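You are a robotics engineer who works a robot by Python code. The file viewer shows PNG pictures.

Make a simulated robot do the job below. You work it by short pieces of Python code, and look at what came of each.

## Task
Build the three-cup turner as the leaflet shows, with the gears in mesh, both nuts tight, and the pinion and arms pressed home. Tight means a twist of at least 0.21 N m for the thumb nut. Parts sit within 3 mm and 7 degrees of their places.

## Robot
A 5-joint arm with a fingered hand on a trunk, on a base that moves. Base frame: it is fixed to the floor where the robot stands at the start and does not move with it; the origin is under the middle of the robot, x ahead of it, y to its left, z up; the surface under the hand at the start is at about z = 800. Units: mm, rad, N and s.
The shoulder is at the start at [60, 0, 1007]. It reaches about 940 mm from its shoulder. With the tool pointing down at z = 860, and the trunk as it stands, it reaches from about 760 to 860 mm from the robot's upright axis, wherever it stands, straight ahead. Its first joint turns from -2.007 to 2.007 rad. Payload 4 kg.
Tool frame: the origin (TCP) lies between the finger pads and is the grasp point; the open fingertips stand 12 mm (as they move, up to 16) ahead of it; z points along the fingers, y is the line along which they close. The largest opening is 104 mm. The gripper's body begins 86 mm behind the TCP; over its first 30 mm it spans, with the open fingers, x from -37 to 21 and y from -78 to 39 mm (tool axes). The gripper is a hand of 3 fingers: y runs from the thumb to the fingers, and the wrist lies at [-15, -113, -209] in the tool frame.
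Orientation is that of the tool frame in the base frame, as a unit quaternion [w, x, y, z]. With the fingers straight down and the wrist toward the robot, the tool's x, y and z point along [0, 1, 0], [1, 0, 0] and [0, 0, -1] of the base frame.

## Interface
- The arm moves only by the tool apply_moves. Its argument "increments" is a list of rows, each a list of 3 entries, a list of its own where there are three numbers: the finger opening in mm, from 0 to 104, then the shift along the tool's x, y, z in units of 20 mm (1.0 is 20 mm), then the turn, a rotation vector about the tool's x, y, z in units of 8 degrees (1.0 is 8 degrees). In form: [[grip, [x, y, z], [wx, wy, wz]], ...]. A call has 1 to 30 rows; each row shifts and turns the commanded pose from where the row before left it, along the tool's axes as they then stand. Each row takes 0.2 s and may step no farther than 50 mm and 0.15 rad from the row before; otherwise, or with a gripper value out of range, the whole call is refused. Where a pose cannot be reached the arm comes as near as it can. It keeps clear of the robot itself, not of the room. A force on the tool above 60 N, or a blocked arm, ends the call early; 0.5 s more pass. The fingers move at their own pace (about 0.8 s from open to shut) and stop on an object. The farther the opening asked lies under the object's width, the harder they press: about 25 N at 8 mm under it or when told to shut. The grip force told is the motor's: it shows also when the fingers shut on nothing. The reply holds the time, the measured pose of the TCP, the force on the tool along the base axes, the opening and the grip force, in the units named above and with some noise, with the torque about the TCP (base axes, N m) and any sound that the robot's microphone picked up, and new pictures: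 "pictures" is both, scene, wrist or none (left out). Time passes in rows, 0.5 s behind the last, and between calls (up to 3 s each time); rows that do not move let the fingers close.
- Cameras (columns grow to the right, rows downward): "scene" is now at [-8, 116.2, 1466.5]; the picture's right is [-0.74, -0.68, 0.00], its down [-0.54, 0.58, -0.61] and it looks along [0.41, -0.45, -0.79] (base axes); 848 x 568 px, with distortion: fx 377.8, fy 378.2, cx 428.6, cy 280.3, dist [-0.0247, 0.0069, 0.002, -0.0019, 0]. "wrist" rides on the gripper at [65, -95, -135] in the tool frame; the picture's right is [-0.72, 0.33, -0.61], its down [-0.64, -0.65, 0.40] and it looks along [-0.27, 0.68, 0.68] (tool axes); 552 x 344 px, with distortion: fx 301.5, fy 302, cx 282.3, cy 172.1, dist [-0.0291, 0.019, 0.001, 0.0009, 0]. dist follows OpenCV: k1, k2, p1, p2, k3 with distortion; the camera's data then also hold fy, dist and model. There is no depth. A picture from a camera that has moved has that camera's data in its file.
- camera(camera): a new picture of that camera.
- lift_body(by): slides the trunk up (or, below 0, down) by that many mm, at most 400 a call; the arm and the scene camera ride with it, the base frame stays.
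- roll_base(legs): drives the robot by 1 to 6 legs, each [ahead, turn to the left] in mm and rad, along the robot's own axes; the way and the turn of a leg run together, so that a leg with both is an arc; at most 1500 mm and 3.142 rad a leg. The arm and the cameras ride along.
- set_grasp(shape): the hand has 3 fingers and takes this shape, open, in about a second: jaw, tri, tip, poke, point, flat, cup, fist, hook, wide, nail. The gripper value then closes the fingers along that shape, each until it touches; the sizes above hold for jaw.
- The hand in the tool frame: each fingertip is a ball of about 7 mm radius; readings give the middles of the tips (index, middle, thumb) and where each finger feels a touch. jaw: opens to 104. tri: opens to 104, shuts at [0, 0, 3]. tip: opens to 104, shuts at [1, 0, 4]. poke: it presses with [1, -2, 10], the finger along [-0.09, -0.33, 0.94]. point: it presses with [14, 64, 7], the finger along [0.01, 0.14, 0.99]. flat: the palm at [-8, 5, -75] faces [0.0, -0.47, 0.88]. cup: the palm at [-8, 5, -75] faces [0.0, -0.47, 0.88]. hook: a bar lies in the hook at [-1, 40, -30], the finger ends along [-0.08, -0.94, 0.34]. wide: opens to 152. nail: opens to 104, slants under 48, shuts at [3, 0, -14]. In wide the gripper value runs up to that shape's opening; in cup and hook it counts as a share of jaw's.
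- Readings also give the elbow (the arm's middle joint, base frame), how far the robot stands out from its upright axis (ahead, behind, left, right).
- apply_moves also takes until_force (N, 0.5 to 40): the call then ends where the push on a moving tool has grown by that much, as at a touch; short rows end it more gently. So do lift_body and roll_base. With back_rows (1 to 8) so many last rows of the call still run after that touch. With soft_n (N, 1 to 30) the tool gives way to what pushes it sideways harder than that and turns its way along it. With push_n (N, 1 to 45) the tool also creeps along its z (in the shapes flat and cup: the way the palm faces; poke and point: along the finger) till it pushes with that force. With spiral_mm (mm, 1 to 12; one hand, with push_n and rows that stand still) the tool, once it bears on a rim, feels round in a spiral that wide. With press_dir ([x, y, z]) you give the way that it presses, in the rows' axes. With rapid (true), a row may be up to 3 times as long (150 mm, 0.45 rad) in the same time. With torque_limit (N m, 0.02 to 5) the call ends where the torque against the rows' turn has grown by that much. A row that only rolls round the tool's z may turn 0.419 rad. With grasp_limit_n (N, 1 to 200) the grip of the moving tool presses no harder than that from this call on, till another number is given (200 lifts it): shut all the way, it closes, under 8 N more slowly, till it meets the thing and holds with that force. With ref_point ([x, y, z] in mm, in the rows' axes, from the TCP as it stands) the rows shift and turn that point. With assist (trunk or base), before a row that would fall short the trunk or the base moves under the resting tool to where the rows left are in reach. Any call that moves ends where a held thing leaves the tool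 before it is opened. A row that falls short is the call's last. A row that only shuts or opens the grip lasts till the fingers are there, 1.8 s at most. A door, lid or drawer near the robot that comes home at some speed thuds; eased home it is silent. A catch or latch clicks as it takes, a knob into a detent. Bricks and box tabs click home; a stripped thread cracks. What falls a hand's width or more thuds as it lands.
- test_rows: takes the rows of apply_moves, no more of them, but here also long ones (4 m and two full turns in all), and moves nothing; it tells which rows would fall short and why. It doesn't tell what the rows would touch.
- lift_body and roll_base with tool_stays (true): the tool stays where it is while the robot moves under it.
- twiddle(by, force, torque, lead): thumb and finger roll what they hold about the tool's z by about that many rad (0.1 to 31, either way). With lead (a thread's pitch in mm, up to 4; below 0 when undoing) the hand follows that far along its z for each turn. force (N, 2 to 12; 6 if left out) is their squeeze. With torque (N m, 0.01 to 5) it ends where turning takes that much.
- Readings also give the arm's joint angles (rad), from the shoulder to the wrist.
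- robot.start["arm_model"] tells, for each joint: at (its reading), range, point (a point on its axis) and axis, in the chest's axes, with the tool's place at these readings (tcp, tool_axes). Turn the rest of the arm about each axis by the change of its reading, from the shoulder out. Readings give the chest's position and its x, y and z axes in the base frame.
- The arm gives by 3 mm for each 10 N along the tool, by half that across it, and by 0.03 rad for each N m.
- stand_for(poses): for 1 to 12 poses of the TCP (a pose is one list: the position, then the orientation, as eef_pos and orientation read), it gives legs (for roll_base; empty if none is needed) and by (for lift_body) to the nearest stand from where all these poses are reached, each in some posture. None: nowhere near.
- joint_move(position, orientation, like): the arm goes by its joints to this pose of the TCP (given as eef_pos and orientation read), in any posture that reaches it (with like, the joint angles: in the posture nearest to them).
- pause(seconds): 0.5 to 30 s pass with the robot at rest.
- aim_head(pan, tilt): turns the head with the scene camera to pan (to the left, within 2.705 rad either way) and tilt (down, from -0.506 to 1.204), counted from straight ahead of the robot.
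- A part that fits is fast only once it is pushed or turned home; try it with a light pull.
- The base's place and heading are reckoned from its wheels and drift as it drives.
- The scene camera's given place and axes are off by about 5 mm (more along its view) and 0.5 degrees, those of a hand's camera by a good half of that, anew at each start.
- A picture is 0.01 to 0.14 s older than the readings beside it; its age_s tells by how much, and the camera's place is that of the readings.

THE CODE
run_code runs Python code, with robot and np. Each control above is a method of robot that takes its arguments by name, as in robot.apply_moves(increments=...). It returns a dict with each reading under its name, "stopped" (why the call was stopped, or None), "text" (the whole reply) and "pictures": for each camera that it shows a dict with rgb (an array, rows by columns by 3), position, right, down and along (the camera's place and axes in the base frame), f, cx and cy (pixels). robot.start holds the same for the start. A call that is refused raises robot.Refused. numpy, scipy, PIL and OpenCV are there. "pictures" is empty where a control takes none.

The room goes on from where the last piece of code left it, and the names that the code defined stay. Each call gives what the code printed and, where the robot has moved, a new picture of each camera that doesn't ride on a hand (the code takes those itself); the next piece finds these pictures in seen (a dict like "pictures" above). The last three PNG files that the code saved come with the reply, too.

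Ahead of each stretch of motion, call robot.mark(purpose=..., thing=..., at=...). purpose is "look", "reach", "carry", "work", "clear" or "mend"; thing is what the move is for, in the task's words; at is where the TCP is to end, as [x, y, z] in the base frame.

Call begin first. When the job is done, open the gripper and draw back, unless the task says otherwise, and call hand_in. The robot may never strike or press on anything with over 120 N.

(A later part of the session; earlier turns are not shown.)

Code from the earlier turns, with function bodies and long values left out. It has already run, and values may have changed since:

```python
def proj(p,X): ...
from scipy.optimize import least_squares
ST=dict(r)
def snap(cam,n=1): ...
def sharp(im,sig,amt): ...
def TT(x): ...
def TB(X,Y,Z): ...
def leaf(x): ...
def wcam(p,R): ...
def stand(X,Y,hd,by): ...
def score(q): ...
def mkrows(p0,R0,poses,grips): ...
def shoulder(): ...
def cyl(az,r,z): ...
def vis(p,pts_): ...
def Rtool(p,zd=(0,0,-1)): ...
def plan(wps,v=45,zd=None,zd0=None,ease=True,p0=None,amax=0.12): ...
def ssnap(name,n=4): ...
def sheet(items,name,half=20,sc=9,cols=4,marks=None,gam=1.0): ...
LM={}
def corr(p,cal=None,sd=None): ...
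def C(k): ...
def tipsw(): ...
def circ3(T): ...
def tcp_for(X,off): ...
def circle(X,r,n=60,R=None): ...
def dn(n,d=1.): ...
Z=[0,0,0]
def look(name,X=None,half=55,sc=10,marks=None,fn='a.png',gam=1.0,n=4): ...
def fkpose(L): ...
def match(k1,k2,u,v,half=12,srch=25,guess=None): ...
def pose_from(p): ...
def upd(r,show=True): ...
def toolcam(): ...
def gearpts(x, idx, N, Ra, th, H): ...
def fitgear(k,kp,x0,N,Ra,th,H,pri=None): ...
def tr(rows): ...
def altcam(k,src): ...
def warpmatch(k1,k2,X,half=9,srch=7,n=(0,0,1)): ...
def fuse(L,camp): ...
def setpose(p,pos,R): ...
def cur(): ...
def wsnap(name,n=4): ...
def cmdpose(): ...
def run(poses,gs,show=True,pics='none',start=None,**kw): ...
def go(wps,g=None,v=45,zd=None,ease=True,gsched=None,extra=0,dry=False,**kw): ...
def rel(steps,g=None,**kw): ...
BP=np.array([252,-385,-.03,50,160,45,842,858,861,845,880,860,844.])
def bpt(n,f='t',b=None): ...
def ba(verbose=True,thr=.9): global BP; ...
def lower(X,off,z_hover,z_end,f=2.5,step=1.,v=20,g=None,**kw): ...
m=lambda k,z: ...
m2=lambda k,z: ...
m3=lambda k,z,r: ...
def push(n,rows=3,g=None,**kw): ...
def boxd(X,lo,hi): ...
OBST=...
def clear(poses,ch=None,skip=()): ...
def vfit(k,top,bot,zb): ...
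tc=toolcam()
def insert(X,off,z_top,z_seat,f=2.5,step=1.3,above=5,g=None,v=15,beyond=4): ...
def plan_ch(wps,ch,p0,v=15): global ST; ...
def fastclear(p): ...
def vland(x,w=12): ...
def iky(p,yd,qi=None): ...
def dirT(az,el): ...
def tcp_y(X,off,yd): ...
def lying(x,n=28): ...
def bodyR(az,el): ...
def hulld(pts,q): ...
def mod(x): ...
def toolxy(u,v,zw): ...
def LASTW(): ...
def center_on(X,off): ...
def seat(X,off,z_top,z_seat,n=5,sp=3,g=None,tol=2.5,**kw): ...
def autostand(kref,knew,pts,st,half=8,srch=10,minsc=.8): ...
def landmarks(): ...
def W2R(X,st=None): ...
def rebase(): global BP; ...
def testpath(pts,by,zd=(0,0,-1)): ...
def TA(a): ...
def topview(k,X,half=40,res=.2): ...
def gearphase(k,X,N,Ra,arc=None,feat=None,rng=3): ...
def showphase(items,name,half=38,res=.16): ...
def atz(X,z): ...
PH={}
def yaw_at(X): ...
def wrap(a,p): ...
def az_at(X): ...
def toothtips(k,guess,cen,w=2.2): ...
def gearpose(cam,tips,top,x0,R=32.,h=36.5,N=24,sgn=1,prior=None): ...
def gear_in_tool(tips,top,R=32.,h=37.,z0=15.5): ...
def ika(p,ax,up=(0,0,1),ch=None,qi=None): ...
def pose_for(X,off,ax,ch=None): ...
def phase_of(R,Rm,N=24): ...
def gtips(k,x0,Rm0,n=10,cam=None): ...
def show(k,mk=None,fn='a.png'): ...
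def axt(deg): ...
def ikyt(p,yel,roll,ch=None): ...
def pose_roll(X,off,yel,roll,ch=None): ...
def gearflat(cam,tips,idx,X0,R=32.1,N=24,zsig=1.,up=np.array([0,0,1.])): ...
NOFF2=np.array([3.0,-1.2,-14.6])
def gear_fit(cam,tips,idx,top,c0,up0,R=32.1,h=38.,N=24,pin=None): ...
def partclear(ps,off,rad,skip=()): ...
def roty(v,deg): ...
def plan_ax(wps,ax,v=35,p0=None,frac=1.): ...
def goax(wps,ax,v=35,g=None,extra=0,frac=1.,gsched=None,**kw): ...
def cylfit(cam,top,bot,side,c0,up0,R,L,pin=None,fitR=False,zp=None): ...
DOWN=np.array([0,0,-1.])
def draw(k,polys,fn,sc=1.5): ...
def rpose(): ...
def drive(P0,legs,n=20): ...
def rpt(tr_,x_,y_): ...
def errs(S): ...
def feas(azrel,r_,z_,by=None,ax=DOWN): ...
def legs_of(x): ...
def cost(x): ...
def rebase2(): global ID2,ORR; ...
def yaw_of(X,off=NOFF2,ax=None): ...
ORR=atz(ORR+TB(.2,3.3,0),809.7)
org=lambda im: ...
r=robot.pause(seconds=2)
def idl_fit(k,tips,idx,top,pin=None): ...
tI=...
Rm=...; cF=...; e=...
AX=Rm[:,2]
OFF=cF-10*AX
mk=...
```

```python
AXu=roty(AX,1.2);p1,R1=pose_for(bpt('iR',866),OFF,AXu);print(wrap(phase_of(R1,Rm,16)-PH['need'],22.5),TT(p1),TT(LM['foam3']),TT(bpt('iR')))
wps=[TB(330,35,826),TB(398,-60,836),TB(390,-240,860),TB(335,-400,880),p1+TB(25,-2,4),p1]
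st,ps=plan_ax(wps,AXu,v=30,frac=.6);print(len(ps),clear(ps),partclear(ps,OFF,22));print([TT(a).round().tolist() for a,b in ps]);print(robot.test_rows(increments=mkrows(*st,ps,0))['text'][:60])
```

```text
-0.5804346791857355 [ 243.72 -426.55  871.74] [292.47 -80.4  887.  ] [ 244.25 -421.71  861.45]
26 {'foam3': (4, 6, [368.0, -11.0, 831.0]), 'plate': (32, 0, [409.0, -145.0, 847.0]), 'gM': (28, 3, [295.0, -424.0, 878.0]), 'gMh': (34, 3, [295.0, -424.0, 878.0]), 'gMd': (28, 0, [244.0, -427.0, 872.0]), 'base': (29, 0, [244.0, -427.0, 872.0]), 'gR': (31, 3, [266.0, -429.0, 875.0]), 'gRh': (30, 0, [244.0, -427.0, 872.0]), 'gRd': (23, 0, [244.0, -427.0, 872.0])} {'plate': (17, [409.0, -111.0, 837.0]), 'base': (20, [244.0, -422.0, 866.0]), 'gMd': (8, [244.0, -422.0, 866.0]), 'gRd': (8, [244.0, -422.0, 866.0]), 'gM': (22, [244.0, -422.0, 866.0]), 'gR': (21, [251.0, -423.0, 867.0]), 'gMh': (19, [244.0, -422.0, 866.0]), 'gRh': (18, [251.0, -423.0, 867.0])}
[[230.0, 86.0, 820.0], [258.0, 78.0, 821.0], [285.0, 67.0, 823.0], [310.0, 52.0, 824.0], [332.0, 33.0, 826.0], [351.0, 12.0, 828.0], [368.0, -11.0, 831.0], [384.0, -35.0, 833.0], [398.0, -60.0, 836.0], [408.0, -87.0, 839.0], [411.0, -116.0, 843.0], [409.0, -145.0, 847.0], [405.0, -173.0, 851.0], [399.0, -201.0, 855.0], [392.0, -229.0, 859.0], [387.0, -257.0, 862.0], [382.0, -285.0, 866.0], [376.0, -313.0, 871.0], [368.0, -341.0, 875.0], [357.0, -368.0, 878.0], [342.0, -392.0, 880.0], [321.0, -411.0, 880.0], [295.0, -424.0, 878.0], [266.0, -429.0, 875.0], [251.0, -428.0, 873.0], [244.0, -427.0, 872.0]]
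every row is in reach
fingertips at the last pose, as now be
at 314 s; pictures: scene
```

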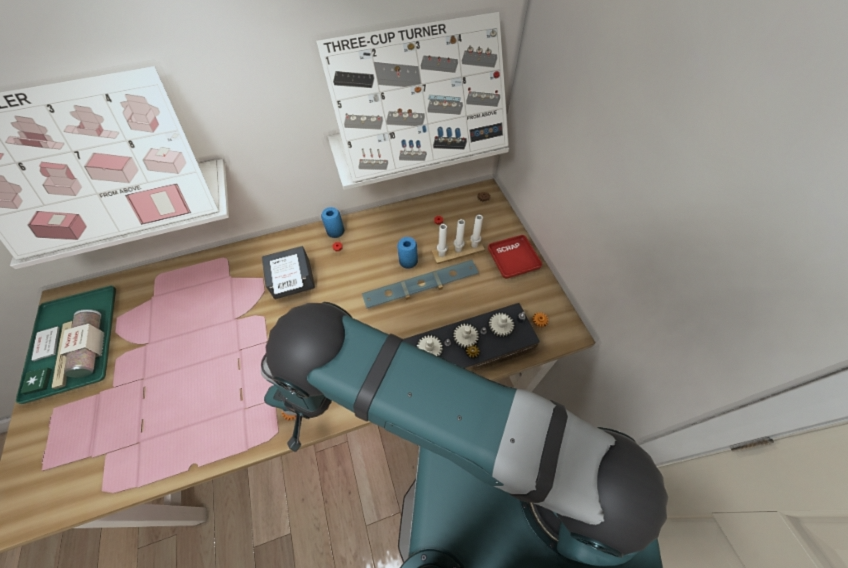

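```python
wps=[TB(345,40,830),TB(410,-60,841),TB(390,-240,863),TB(335,-398,880),p1+TB(25,-1,4),p1]
st,ps=plan_ax(wps,AXu,v=30,frac=.6);cl=clear(ps);print(len(ps),cl['foam3'])
r=goax(wps,AXu,v=30,frac=.6,extra=1);print(ST.get('touch'))
wsnap('w104');sheet([('w104',268,222,proj(tc,mk))],'a.png',half=42,sc=10)
show('w104',[bpt(n) for n in ('iL','iR','sR')]+[bpt('aR',896),bpt('aM',896),bpt('m',864.8)],fn='b.png');p,R=cur();print(TT(p+R@OFF),TT(bpt('iR')))
```

```text
26 (16, 6, [391.0, -25.0, 837.0])
clock: 319.4 | eef_pos: [119.1, -475.4, 872.5] | contact_force: [-0.4, -0.2, 0.0] | ft_torque: [-0.02, -0.02, 0.01] | opening: 11.7 | gripper_force: 5.6 | fingertips: [[3.6, 12.7, -13.8], [-8.9, -2.5, -58.6], [2.4, -14.6, -14.6]] | touch: [[3.9, 7.2, -8.6], -, [3.9, -9.1, -8.1]] | joint angles: [-0.169, 1.018, 0.0, 2.239, 0.0, -0.656, -0.169] | joints allow a turn about the tool's z of: [0.0, 0.0] | stops so far: 1
  at [ 243.51 -425.59  873.86] moved [  26.36 -513.65   54.39] vs cmd [-0.22  0.95  2.12] rot err [-0.28  0.09  0.13] 
[[3.9, 7.2, -8.6], None, [3.9, -9.1, -8.1]]
[ 244.07 -420.75  868.13] [ 244.25 -421.71  861.45]
at 319 s; pictures: scene, a.png, b.png
```

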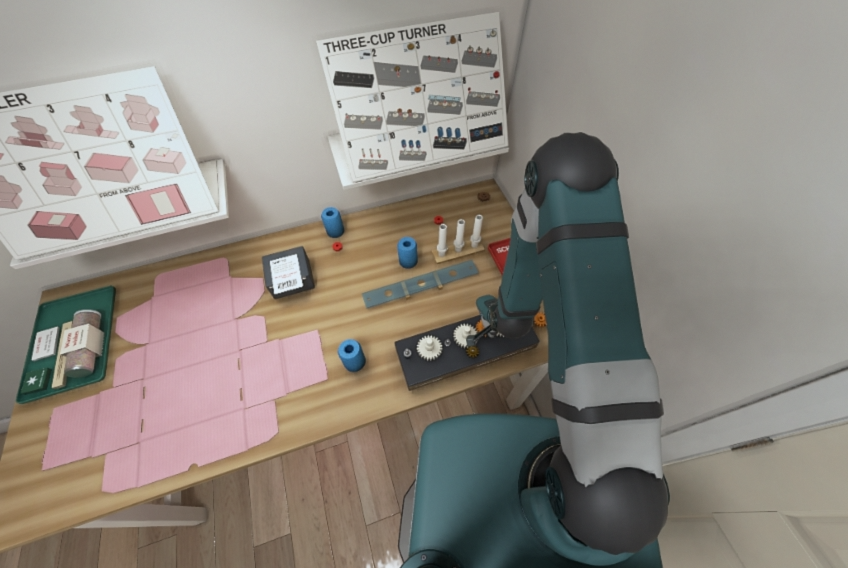

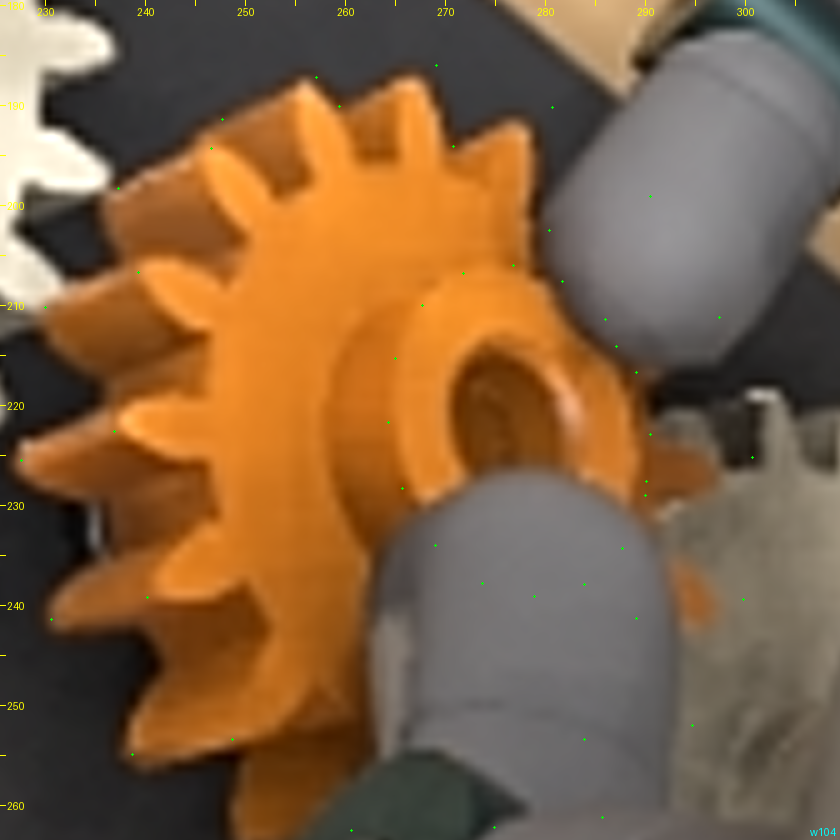

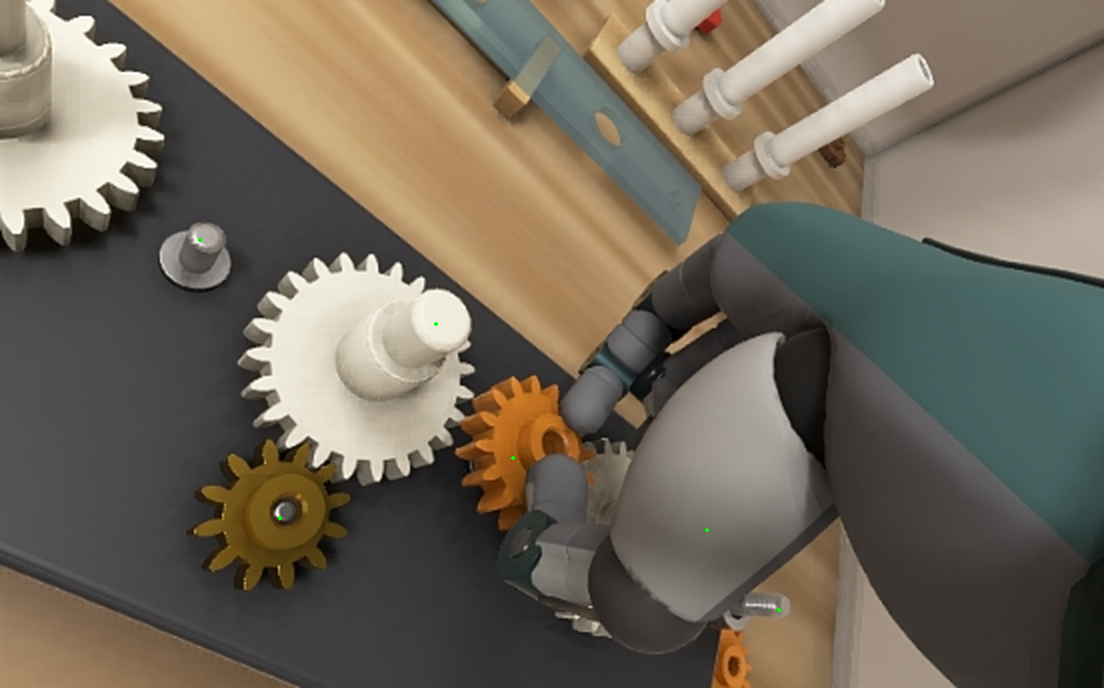

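```python
c=C('w104')
tI=[(277.3,191.7),(266.8,187.3),(255.7,187.5),(246,194),(239.7,206.3),(237.5,221.5),(241,238),(297.5,227),(297,240.5)]
for pin in (None,[3.8,-1,-8.4]):
    cF,Rm,e=idl_fit('w104',tI,[0,1,2,3,4,5,6,-3,-4],(277.3,222.5),pin=pin);print(cF,np.degrees(Rm[:2,2]),e)
AX=Rm[:,2];OFF=cF-10*AX
ph,XM,sc=gearphase('w104',bpt('aM',858),24,32.1,arc=(15,165),rng=3);print('gM',ph,TT(XM-bpt('aM',858)),sc)
ph2,XP,sc=gearphase('w104',bpt('m',856.5),12,17.5,arc=(60,300),feat=lambda im:im[...,0]-im[...,2],rng=3);print('pin',ph2,TT(XP-bpt('m',856.5)),sc)
sheet([('w104',101,122,proj(c,[bpt('iL'),bpt('iL','c')])),('w104',388,302,proj(c,[bpt('sR')])),('w104',142,256,proj(c,[bpt('m',864.8)])),('w104',220,162,proj(c,[bpt('aM',896)]))],'a.png',half=22,sc=9,cols=4)
```

```text
[ 5.25 -1.25 -4.43] [-6.21 -0.63] 0.2497527315305118
[ 5.11 -0.99 -4.1 ] [-6.13 -0.75] 0.25242084159334316
gM 1.9464212203367355 [ 1.28 -0.42  0.  ] 130.88992027621933
pin 10.35135318259812 [ 2.12 -0.57  0.  ] 64.4262870444892
at 319 s; pictures: a.png
```

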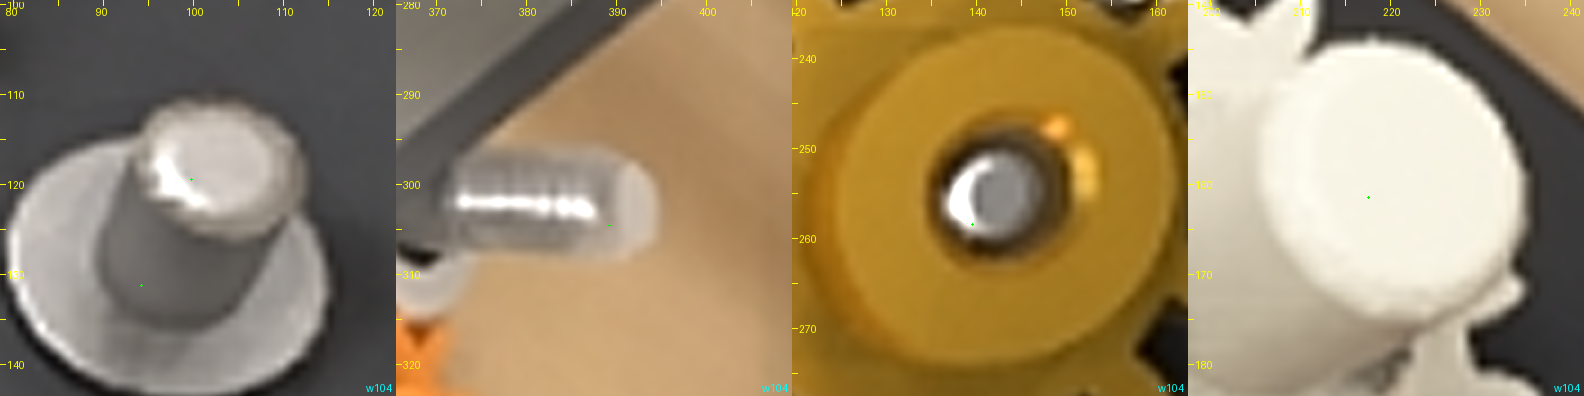

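```python
def regbase(c,obs,apply=True):
    def f(x):
        b=BP.copy();b[:3]+=[x[0],x[1],x[2]/1000]
        return np.r_[np.ravel([(proj(c,bpt(n,z_,b)+[0,0,x[3]])[0]-uv)/.5 for n,z_,uv in obs]),x[3]/1.,x[2]/5]
    o=least_squares(f,np.zeros(4));print('base shift',o.x,(o.fun[:-2]*.5).round(1))
    if apply: BP[:3]+=[o.x[0],o.x[1],o.x[2]/1000]
    return o.x
x_=regbase(c,[('iL','t',(103.3,117)),('iL','c',(97,129)),('sR','t',(392.3,302.5)),('m',864.8,(143.2,254.8)),('aM',895,(220.5,159.5)),('aM',858,proj(c,XM)[0]),('m',856.5,proj(c,XP)[0])])
rowaz=90+np.degrees(BP[2]);gph=ph
need=wrap(rowaz-1.5*wrap(gph-rowaz,15)+11.25,22.5);print('need',need,PH['need']);PH['need']=need
p,R=cur();print('bottom',TT(p+R@OFF),'axis',TT(R@AX),TT(bpt('iR')))
for dy in (0,1.5,3,4.5,6):
    p1,R1=pose_for(bpt('iR',864),OFF,roty(AX,dy));print(dy,wrap(phase_of(R1,Rm,16)-need,22.5),np.degrees(np.arccos((R1@AX)[2])))
```

```text
base shift [ 1.59 -0.38  0.73  1.18] [-0.1 -0.1  0.4 -0.2 -0.9 -0.1  0.   0.7 -0.5 -0.2  1.1 -1.  -0.2  0.7]
need 7.703305070318208 7.077695883141736
bottom [ 242.66 -419.8   867.64] axis [ 0.09 -0.03  0.99] [ 245.88 -422.09  861.45]
code184:13: RuntimeWarning: invalid value encountered in arccos
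  p1,R1=pose_for(bpt('iR',864),OFF,roty(AX,dy));print(dy,wrap(phase_of(R1,Rm,16)-need,22.5),np.degrees(np.arccos((R1@AX)[2])))
0 -1.9126987531664739 nan
1.5 0.33049637113549224 1.499870047694543
3 2.5343070328035076 2.999740050848597
4.5 4.692677686339636 4.499609964859604
6 6.800161466675728 5.999479745003693
at 319 s; pictures: none, as the robot has not moved
```

```python
AXu=roty(AX,1.0);p1,R1=pose_for(bpt('iR',865),OFF,AXu)
r=goax([p1],AXu,v=2.5,extra=1);print(ST.get('touch'))
wsnap('w105');c=C('w105')
def idlmk(cF,Rm):
    cr=np.c_[np.cos(np.arange(16)*np.pi/8),np.sin(np.arange(16)*np.pi/8),np.zeros(16)]@Rm.T;return np.r_[cF+22*cr,cF-10*Rm[:,2]+22*cr,cF+6*Rm[:,2]+9*cr]
sheet([('w105',262,222,proj(tc,idlmk(cF,Rm)))],'a.png',half=50,sc=9)
ph,XM,sc=gearphase('w105',bpt('aM',858),24,32.1,arc=(15,165),rng=3);print('gM',ph,TT(XM-bpt('aM',858)),sc)
p,R=cur();print('bottom',TT(p+R@OFF),'axis',TT(R@AX),TT(bpt('iR')),wrap(phase_of(R,Rm,16)-need,22.5))
```

```text
clock: 320.5 | eef_pos: [120.9, -478.7, 872.3] | contact_force: [-0.1, -0.3, -0.4] | ft_torque: [-0.01, -0.01, 0.01] | opening: 11.7 | gripper_force: 5.4 | fingertips: [[3.6, 12.7, -13.8], [-8.9, -2.5, -58.6], [2.4, -14.6, -14.6]] | touch: [[3.8, 8.6, -7.8], -, [4.0, -8.9, -8.7]] | joint angles: [-0.169, 1.059, 0.0, 2.267, 0.0, -0.829, -0.209] | joints allow a turn about the tool's z of: [0.0, 0.0] | stops so far: 1
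  at [ 246.7  -428.09  872.52] moved [ 3.19 -2.5  -1.34] vs cmd [ 0.37 -0.53  0.97] rot err [-0.03  0.02  0.05] 
[[3.8, 8.6, -7.8], None, [4.0, -8.9, -8.7]]
gM 2.109984630418522 [ 0.23 -0.7   0.  ] 127.51796601240125
bottom [ 246.26 -422.62  865.97] axis [0.   0.02 1.  ] [ 245.88 -422.09  861.45] -0.46144813664015416
at 321 s; pictures: scene, a.png
```

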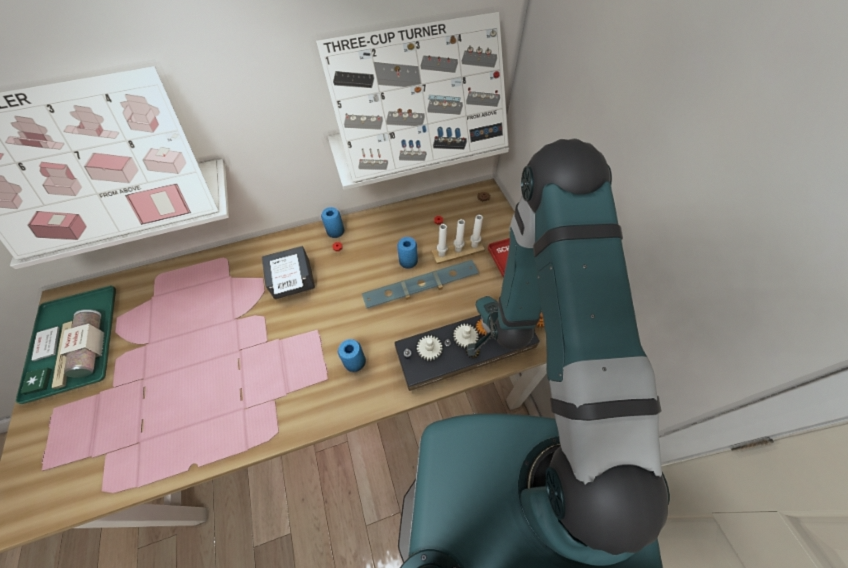

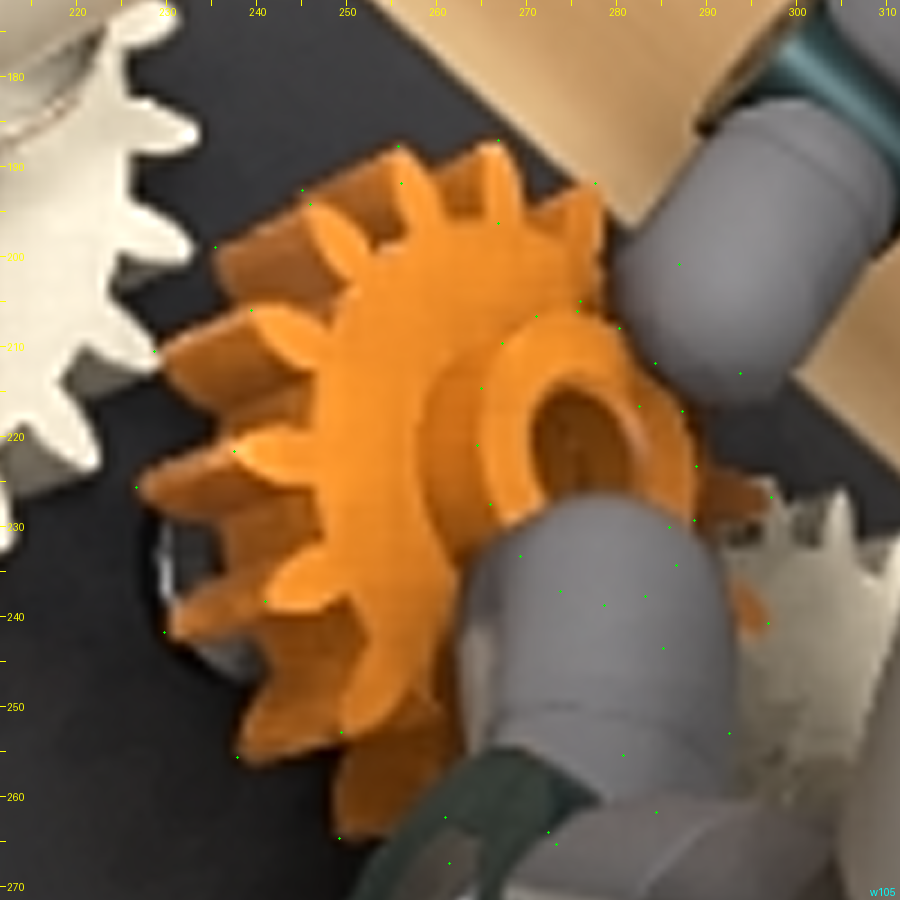

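```python
robot.mark(purpose='work',thing='idler',at=(p-[0,0,19]).tolist())
r=rel(dn(16,1.3),until_force=2.5);p,R=cur();print('bottom',TT(p+R@OFF),ST.get('touch'))
wsnap('w106');sheet([('w106',262,222,proj(tc,idlmk(cF,Rm)))],'a.png',half=55,sc=8)
```

```text
clock: 321.4 | eef_pos: [120.9, -478.0, 872.3] | contact_force: [1.3, -0.1, 0.5] | ft_torque: [0.04, 0.0, -0.02] | opening: 11.8 | gripper_force: 6.0 | fingertips: [[3.6, 12.7, -13.8], [-8.9, -2.5, -58.6], [2.1, -15.3, -15.6]] | touch: [[3.0, 7.6, -7.4], -, [4.6, -10.4, -7.8]] | joint angles: [-0.171, 1.063, 0.0, 2.265, 0.0, -0.831, -0.209] | joints allow a turn about the tool's z of: [0.0, 0.0] | stops so far: 1 | stopped in row 2: the force on the tool changed by as much as was asked; the commanded pose now lies on the row's line, as far along as the tool got
  at [ 246.45 -427.23  872.12] moved [-0.25  0.86 -0.4 ] vs cmd [ 0.14  0.3  21.62] rot err [-0.09  0.03 -0.  ] STOP
bottom [ 246.01 -421.75  865.57] [[3.0, 7.6, -7.4], None, [4.6, -10.4, -7.8]]
at 321 s; pictures: scene, a.png
```

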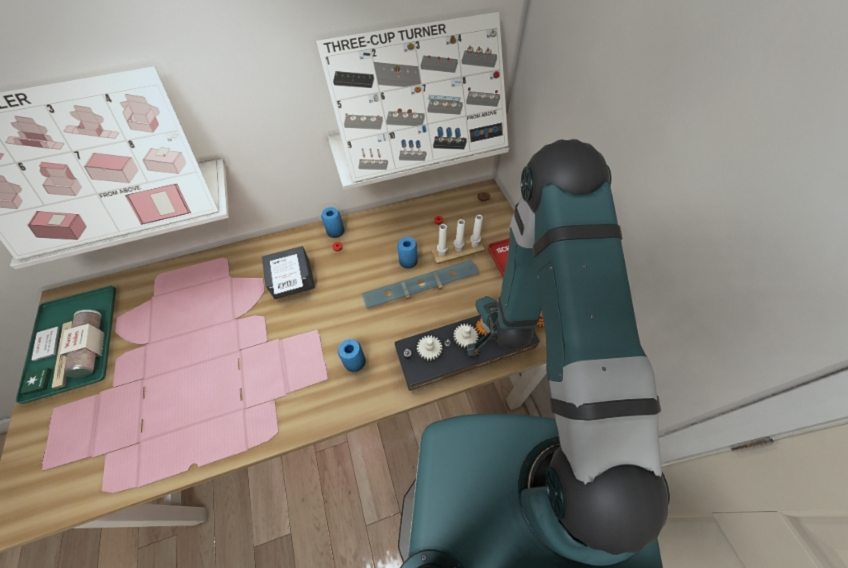

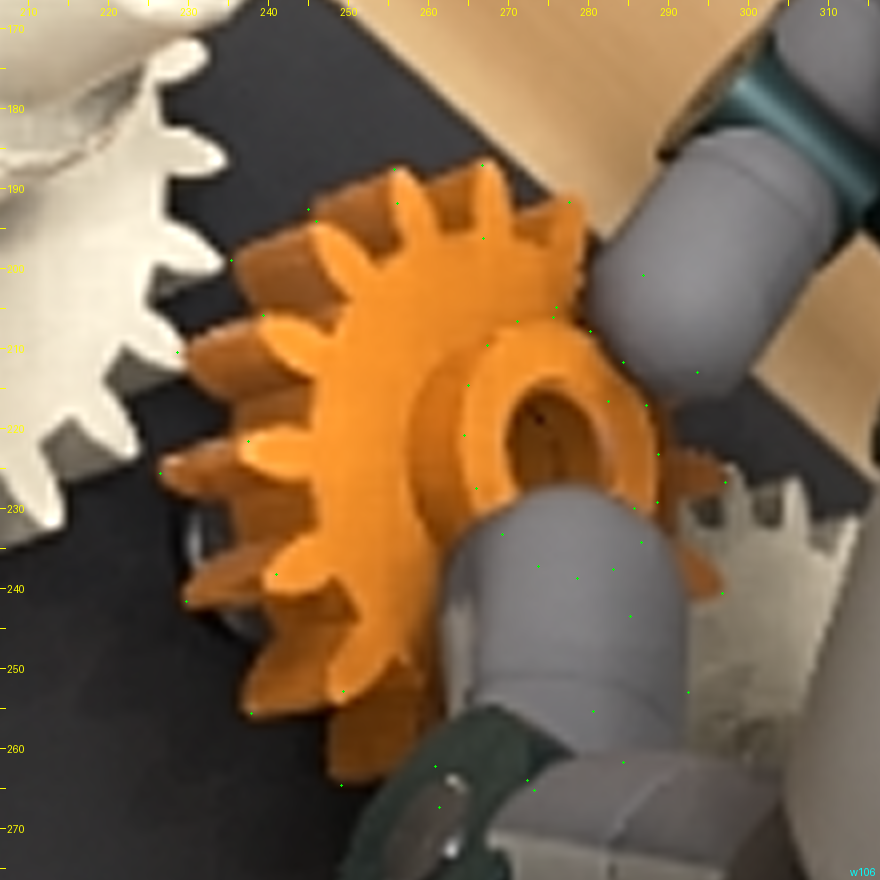

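```python
pd=(cur()[1].T@[0,0,-1.]).tolist()
r=push(4,rows=3,spiral_mm=2,press_dir=pd);p,R=cur();print('bottom',TT(p+R@OFF),ST.get('touch'))
wsnap('w107');sheet([('w107',262,222,proj(tc,idlmk(cF,Rm)))],'a.png',half=55,sc=8)
```

```text
clock: 326.8 | eef_pos: [119.6, -477.4, 856.5] | contact_force: [-2.5, -2.3, 2.0] | mean force: [-1.0, -0.19, 1.08] | ft_torque: [0.02, -0.03, 0.03] | opening: 10.5 | gripper_force: 5.7 | fingertips: [[3.9, 12.3, -12.7], [-8.9, -2.5, -58.6], [2.1, -15.3, -15.6]] | touch: [[2.3, 7.4, -7.9], -, [4.7, -9.6, -7.7]] | joint angles: [-0.173, 1.11, 0.0, 2.238, 0.0, -0.85, -0.208] | joints allow a turn about the tool's z of: [0.0, 0.0] | the tool went since the first touch: [-0.1, 0.3, -13.2] | stops so far: 1 | stopped in row 3: it sank and bears again, or is held from two sides; the commanded pose is now the measured one
  at [ 245.69 -426.38  857.26] moved [ -0.76   0.85 -14.86]
bottom [ 245.26 -420.9   850.71] [[2.3, 7.4, -7.9], None, [4.7, -9.6, -7.7]]
at 327 s; pictures: scene, a.png
```

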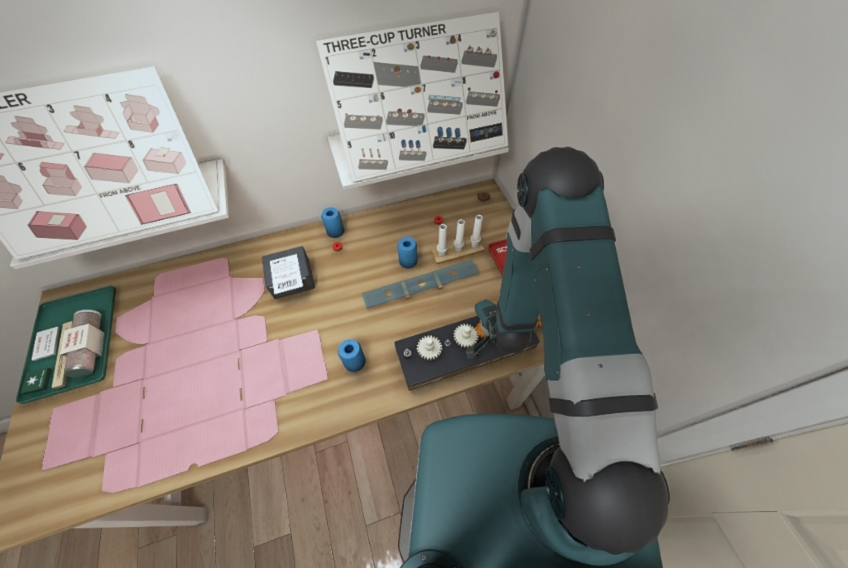

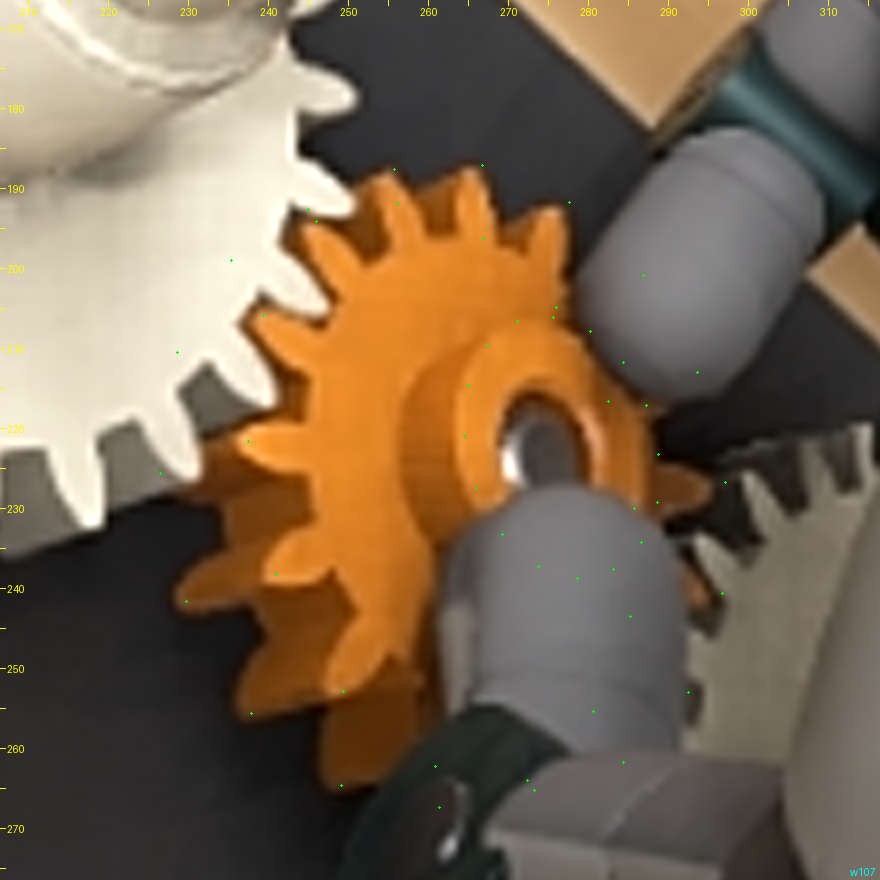

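```python
robot.mark(purpose='clear',thing='idler',at=(p+[0,0,50]).tolist())
r=rel([Z,[0,0,8],[0,0,22],[0,0,20]],g=27)
wsnap('w108');c=C('w108');u,v=proj(c,bpt('iR',858))[0]
ph,Xc,sc=gearphase('w108',bpt('iR',857),16,22,arc=(90,270),feat=org,rng=3);print(ph,TT(Xc-bpt('iR',857)),sc)
sheet([('w108',u,v)],'a.png',half=60,sc=8);show('w108',[atz(ORR,815.7)],fn='b.png')
```

```text
clock: 328.2 | eef_pos: [119.1, -477.7, 906.9] | contact_force: [-0.1, 1.4, -0.5] | ft_torque: [0.0, -0.02, 0.01] | opening: 26.6 | gripper_force: 0.0 | fingertips: [[2.4, 21.2, -13.3], [-8.6, -3.7, -47.8], [2.4, -22.2, -15.0]] | joint angles: [-0.169, 0.946, 0.0, 2.339, 0.0, -0.787, -0.209] | joints allow a turn about the tool's z of: [0.0, 0.0] | stops so far: 1
  at [ 244.45 -428.03  906.58] moved [-1.24 -1.65 49.32] vs cmd [-1.64 -1.74  0.21] rot err [-0.06 -0.03  0.31] 
6.481910561160129 [ 0.26 -0.56  0.  ] 68.83524723575063
at 328 s; pictures: scene, a.png, b.png
```

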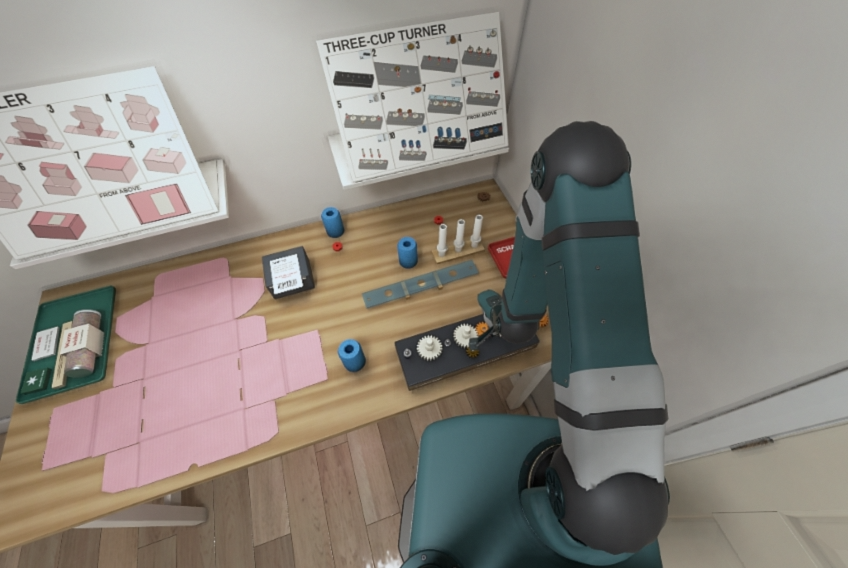

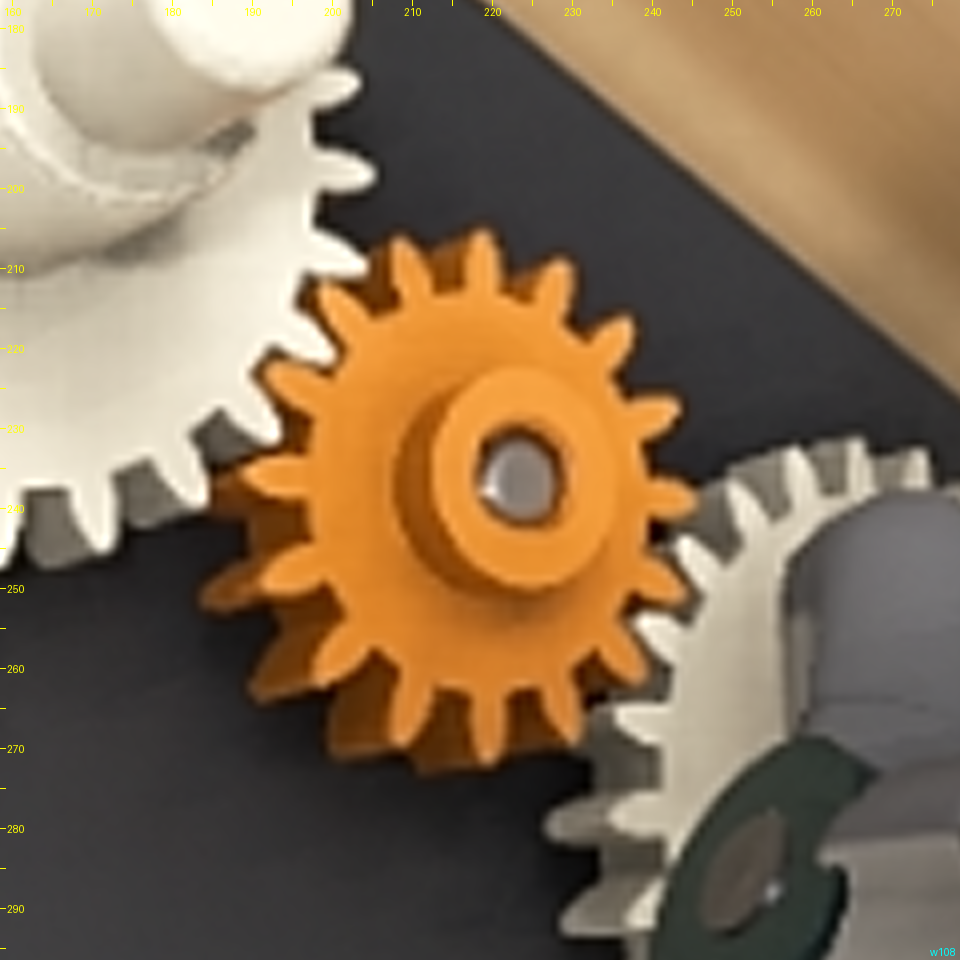

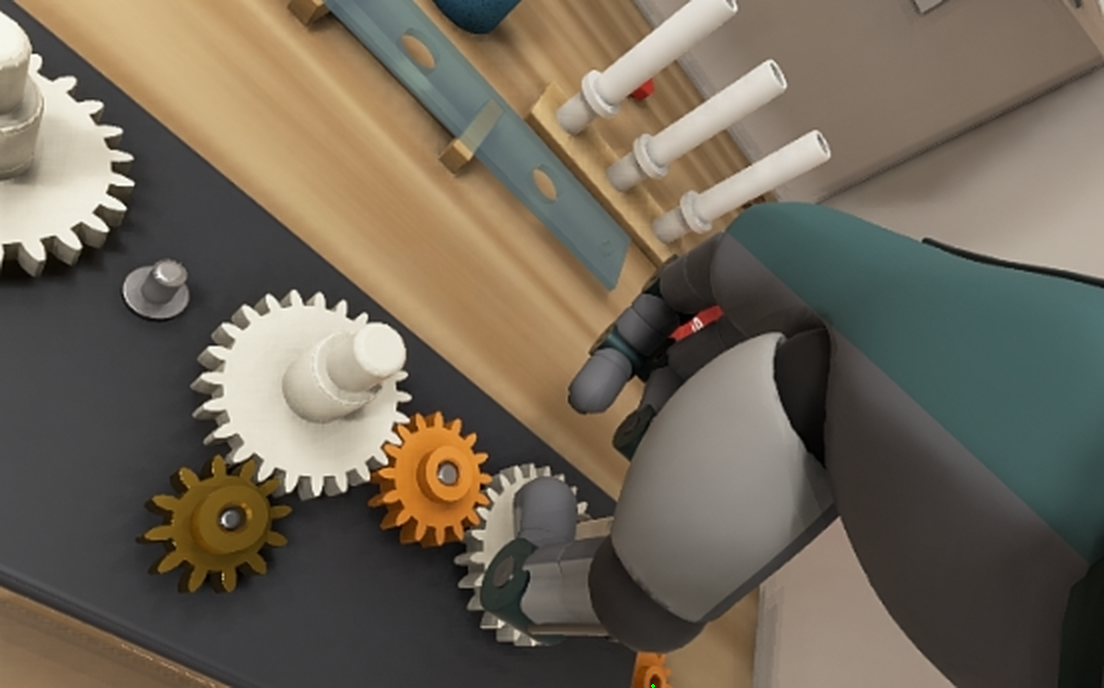

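```python
ORR=ORR+TB(1.6,-.4,0);UP=axt(-1);pg,Rg=pose_for(atz(ORR,817.5),NOFF2,UP);pa=pg+[0,0,24]
wps=[TB(250,-500,912),TB(243,-590,890),pa+TB(0,-2,22),pa];st,ps=plan_ax(wps,UP,v=36,frac=.6);cl=clear(ps+[(pg,Rg)]);print(len(ps),cl)
print(OBST['base'])
```

```text
9 {'gR': (22, 1, [250.0, -474.0, 912.0]), 'sR': (28, 1, [246.0, -569.0, 901.0]), 'base': (8, 6, [242.0, -602.0, 803.0])}
([np.float64(165.66024454573176), np.float64(-553.1427211181356), 800], [np.float64(300.66024454573176), np.float64(-191.1427211181355), 846])
at 328 s; pictures: scene
```

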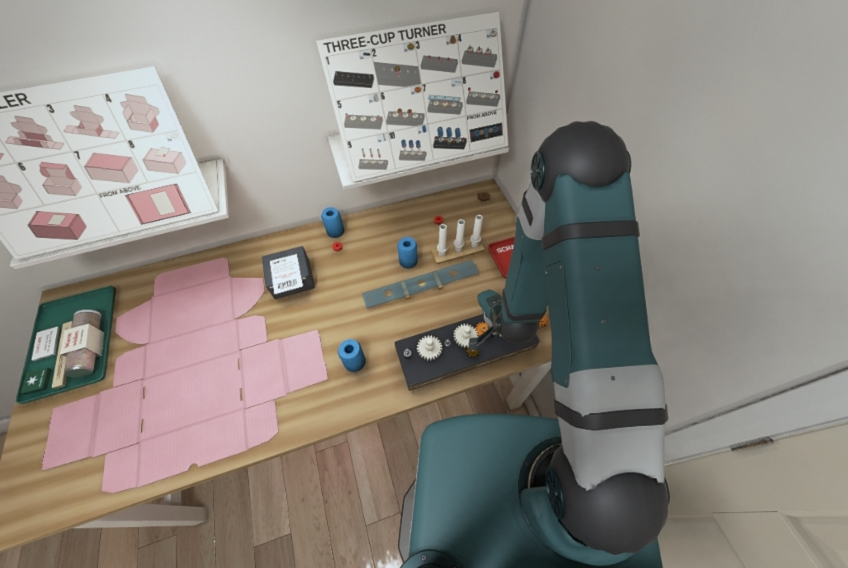

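```python
robot.mark(purpose='reach',thing='idler',at=pg.tolist())
r=goax(wps,UP,v=36,frac=.6,g=27,extra=1)
wsnap('w109');c=C('w109')
ph,Xc,sc=gearphase('w109',ORR,16,22,arc=(-60,120),feat=org,rng=5);print(ph,TT(Xc),sc,TT(ORR))
u,v=proj(c,atz(Xc,818))[0]
sheet([('w109',u,v,proj(c,np.r_[circle(atz(Xc,815.7),9,16),Xc+22*TA(np.radians(ph)+np.arange(16)*np.pi/8),tipsw()]))],'a.png',half=55,sc=8);show('w109',fn='b.png')
```

```text
clock: 330.6 | eef_pos: [68.8, -644.3, 828.2] | contact_force: [-0.4, 0.4, -0.4] | ft_torque: [0.01, 0.01, 0.0] | opening: 26.6 | gripper_force: 0.1 | fingertips: [[2.4, 21.2, -13.3], [-8.6, -3.7, -47.2], [2.4, -22.2, -15.0]] | joint angles: [0.22, 1.196, 0.0, 1.977, 0.0, -0.663, 0.0] | joints allow a turn about the tool's z of: [0.0, 0.0] | stops so far: 1
  at [ 241.05 -602.44  828.35] moved [  -3.4  -174.41  -78.23] vs cmd [-0.54 -0.5   1.47] rot err [-0.16  0.02  0.17] 
-6.7786619486407 [ 241.43 -599.95  809.7 ] 49.376451449938905 [ 242.64 -598.97  809.7 ]
at 331 s; pictures: scene, a.png, b.png
```

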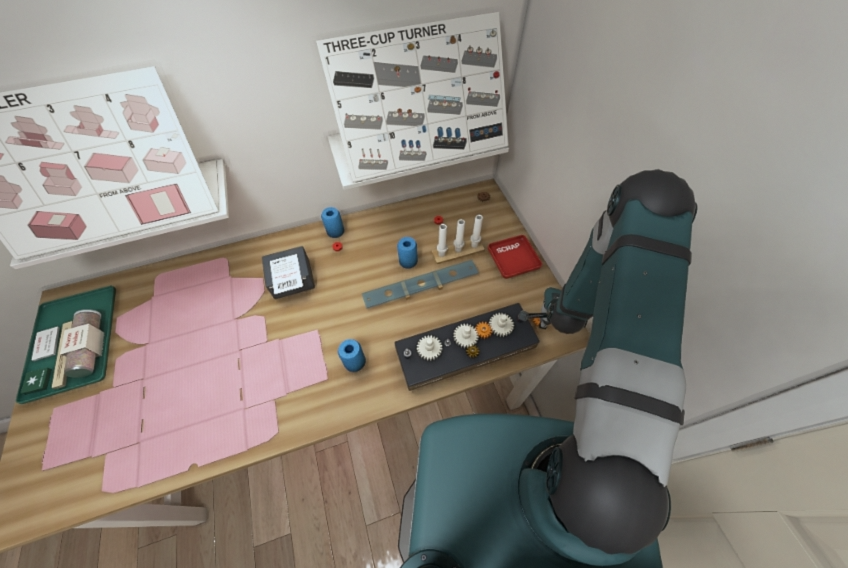

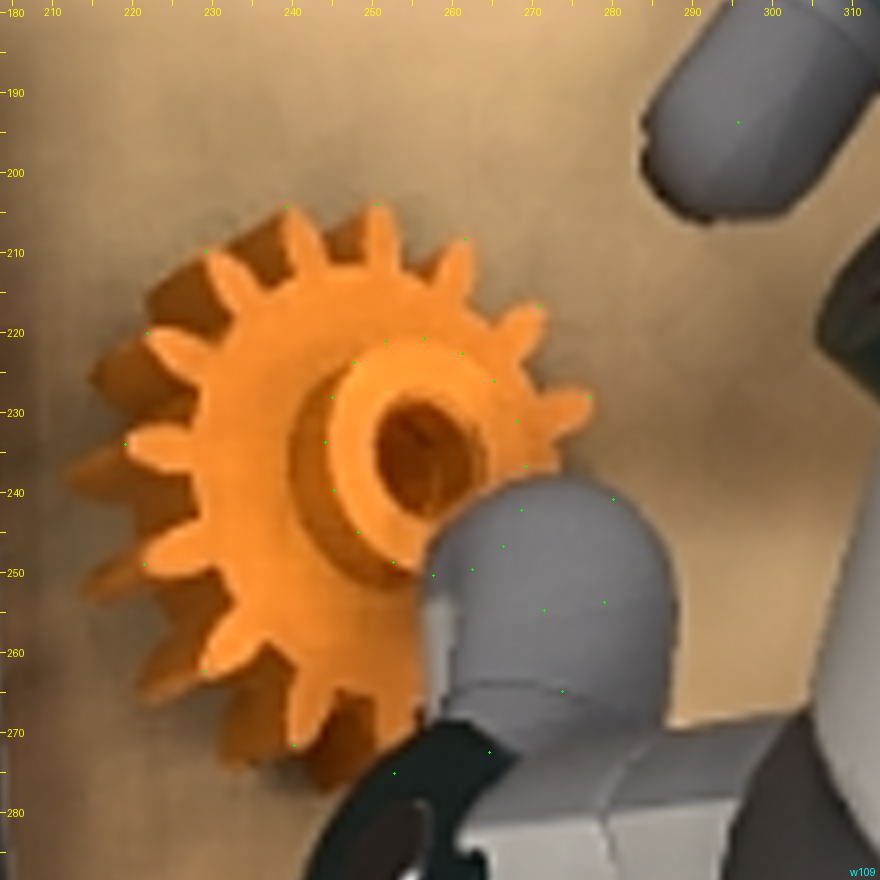

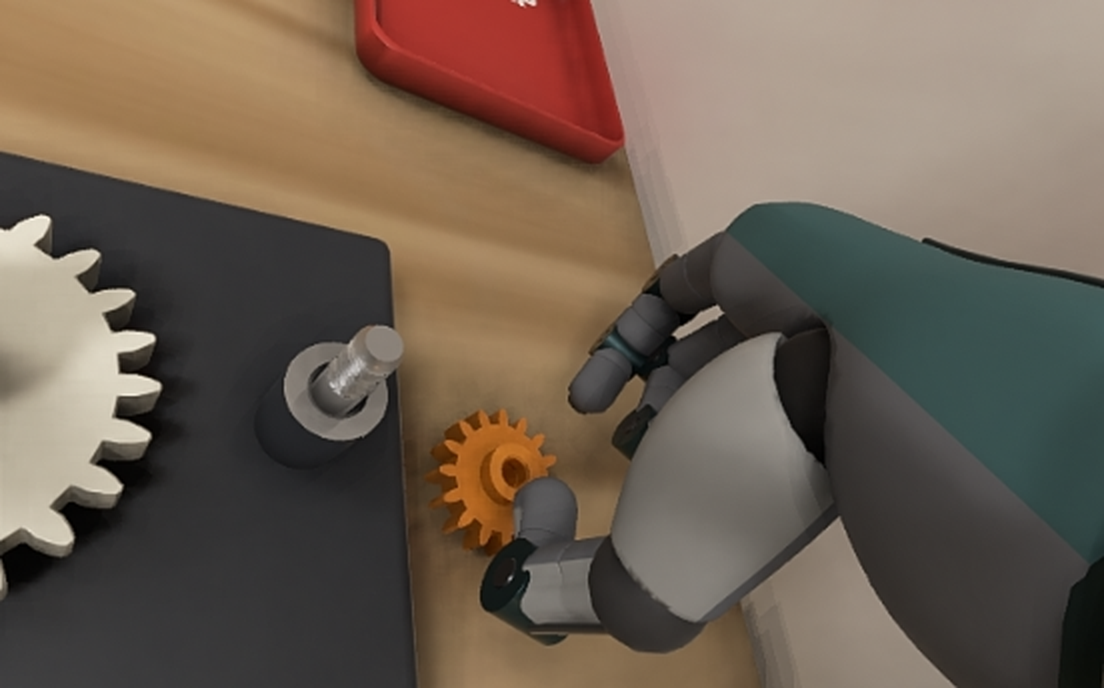

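```python
ORR=Xc;pg,Rg=pose_for(atz(ORR,817.5),[2.6,-1,-14.6],UP);st=cmdpose()[:2]
d=pg-st[0];steps=[d*[.5,.5,0]+[0,0,-6],d*[.5,.5,0]+[0,0,-7],[0,0,d[2]+13+4]]+dn(6,1.1)
r=rel(steps,g=27,until_force=1.5);print(ST.get('touch'))
wsnap('w110');c=C('w110');p,R=cur();zf=p[2]+6.7;ph,Xc,sc=gearphase('w110',atz(ORR,zf),16,22,arc=(-15,120),feat=org,rng=2);print(ph,TT(Xc),sc,'in tool',R.T@(Xc-p))
u,v=proj(c,atz(Xc,818))[0]
sheet([('w110',u,v,proj(c,np.r_[circle(Xc+[0,0,6],9,16),Xc+22*TA(np.radians(ph)+np.arange(16)*np.pi/8),tipsw()]))],'a.png',half=55,sc=8)
```

```text
clock: 332.9 | eef_pos: [68.4, -645.1, 803.8] | contact_force: [0.4, 0.2, -0.2] | ft_torque: [-0.02, 0.02, -0.05] | opening: 27.1 | gripper_force: 0.0 | fingertips: [[2.4, 21.3, -14.3], [-8.6, -3.7, -47.2], [2.4, -22.2, -15.0]] | touch: [[6.1, 16.5, -7.0], -, -] | joint angles: [0.22, 1.269, 0.0, 1.92, 0.0, -0.677, -0.002] | joints allow a turn about the tool's z of: [0.0, 0.0] | stops so far: 1 | stopped in row 8: the force on the tool changed by as much as was asked; the commanded pose now lies on the row's line, as far along as the tool got
  at [ 240.84 -602.7   803.66] moved [ -0.2   -0.26 -24.69] vs cmd [ 0.39 -0.23  3.38] rot err [-0.12 -0.06  0.  ] STOP
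[[6.1, 16.5, -7.0], None, None]
-5.500112595000939 [ 240.93 -598.64  810.36] 42.476194694881364 in tool [ 3.27 -2.49 -6.67]
at 333 s; pictures: scene, a.png
```

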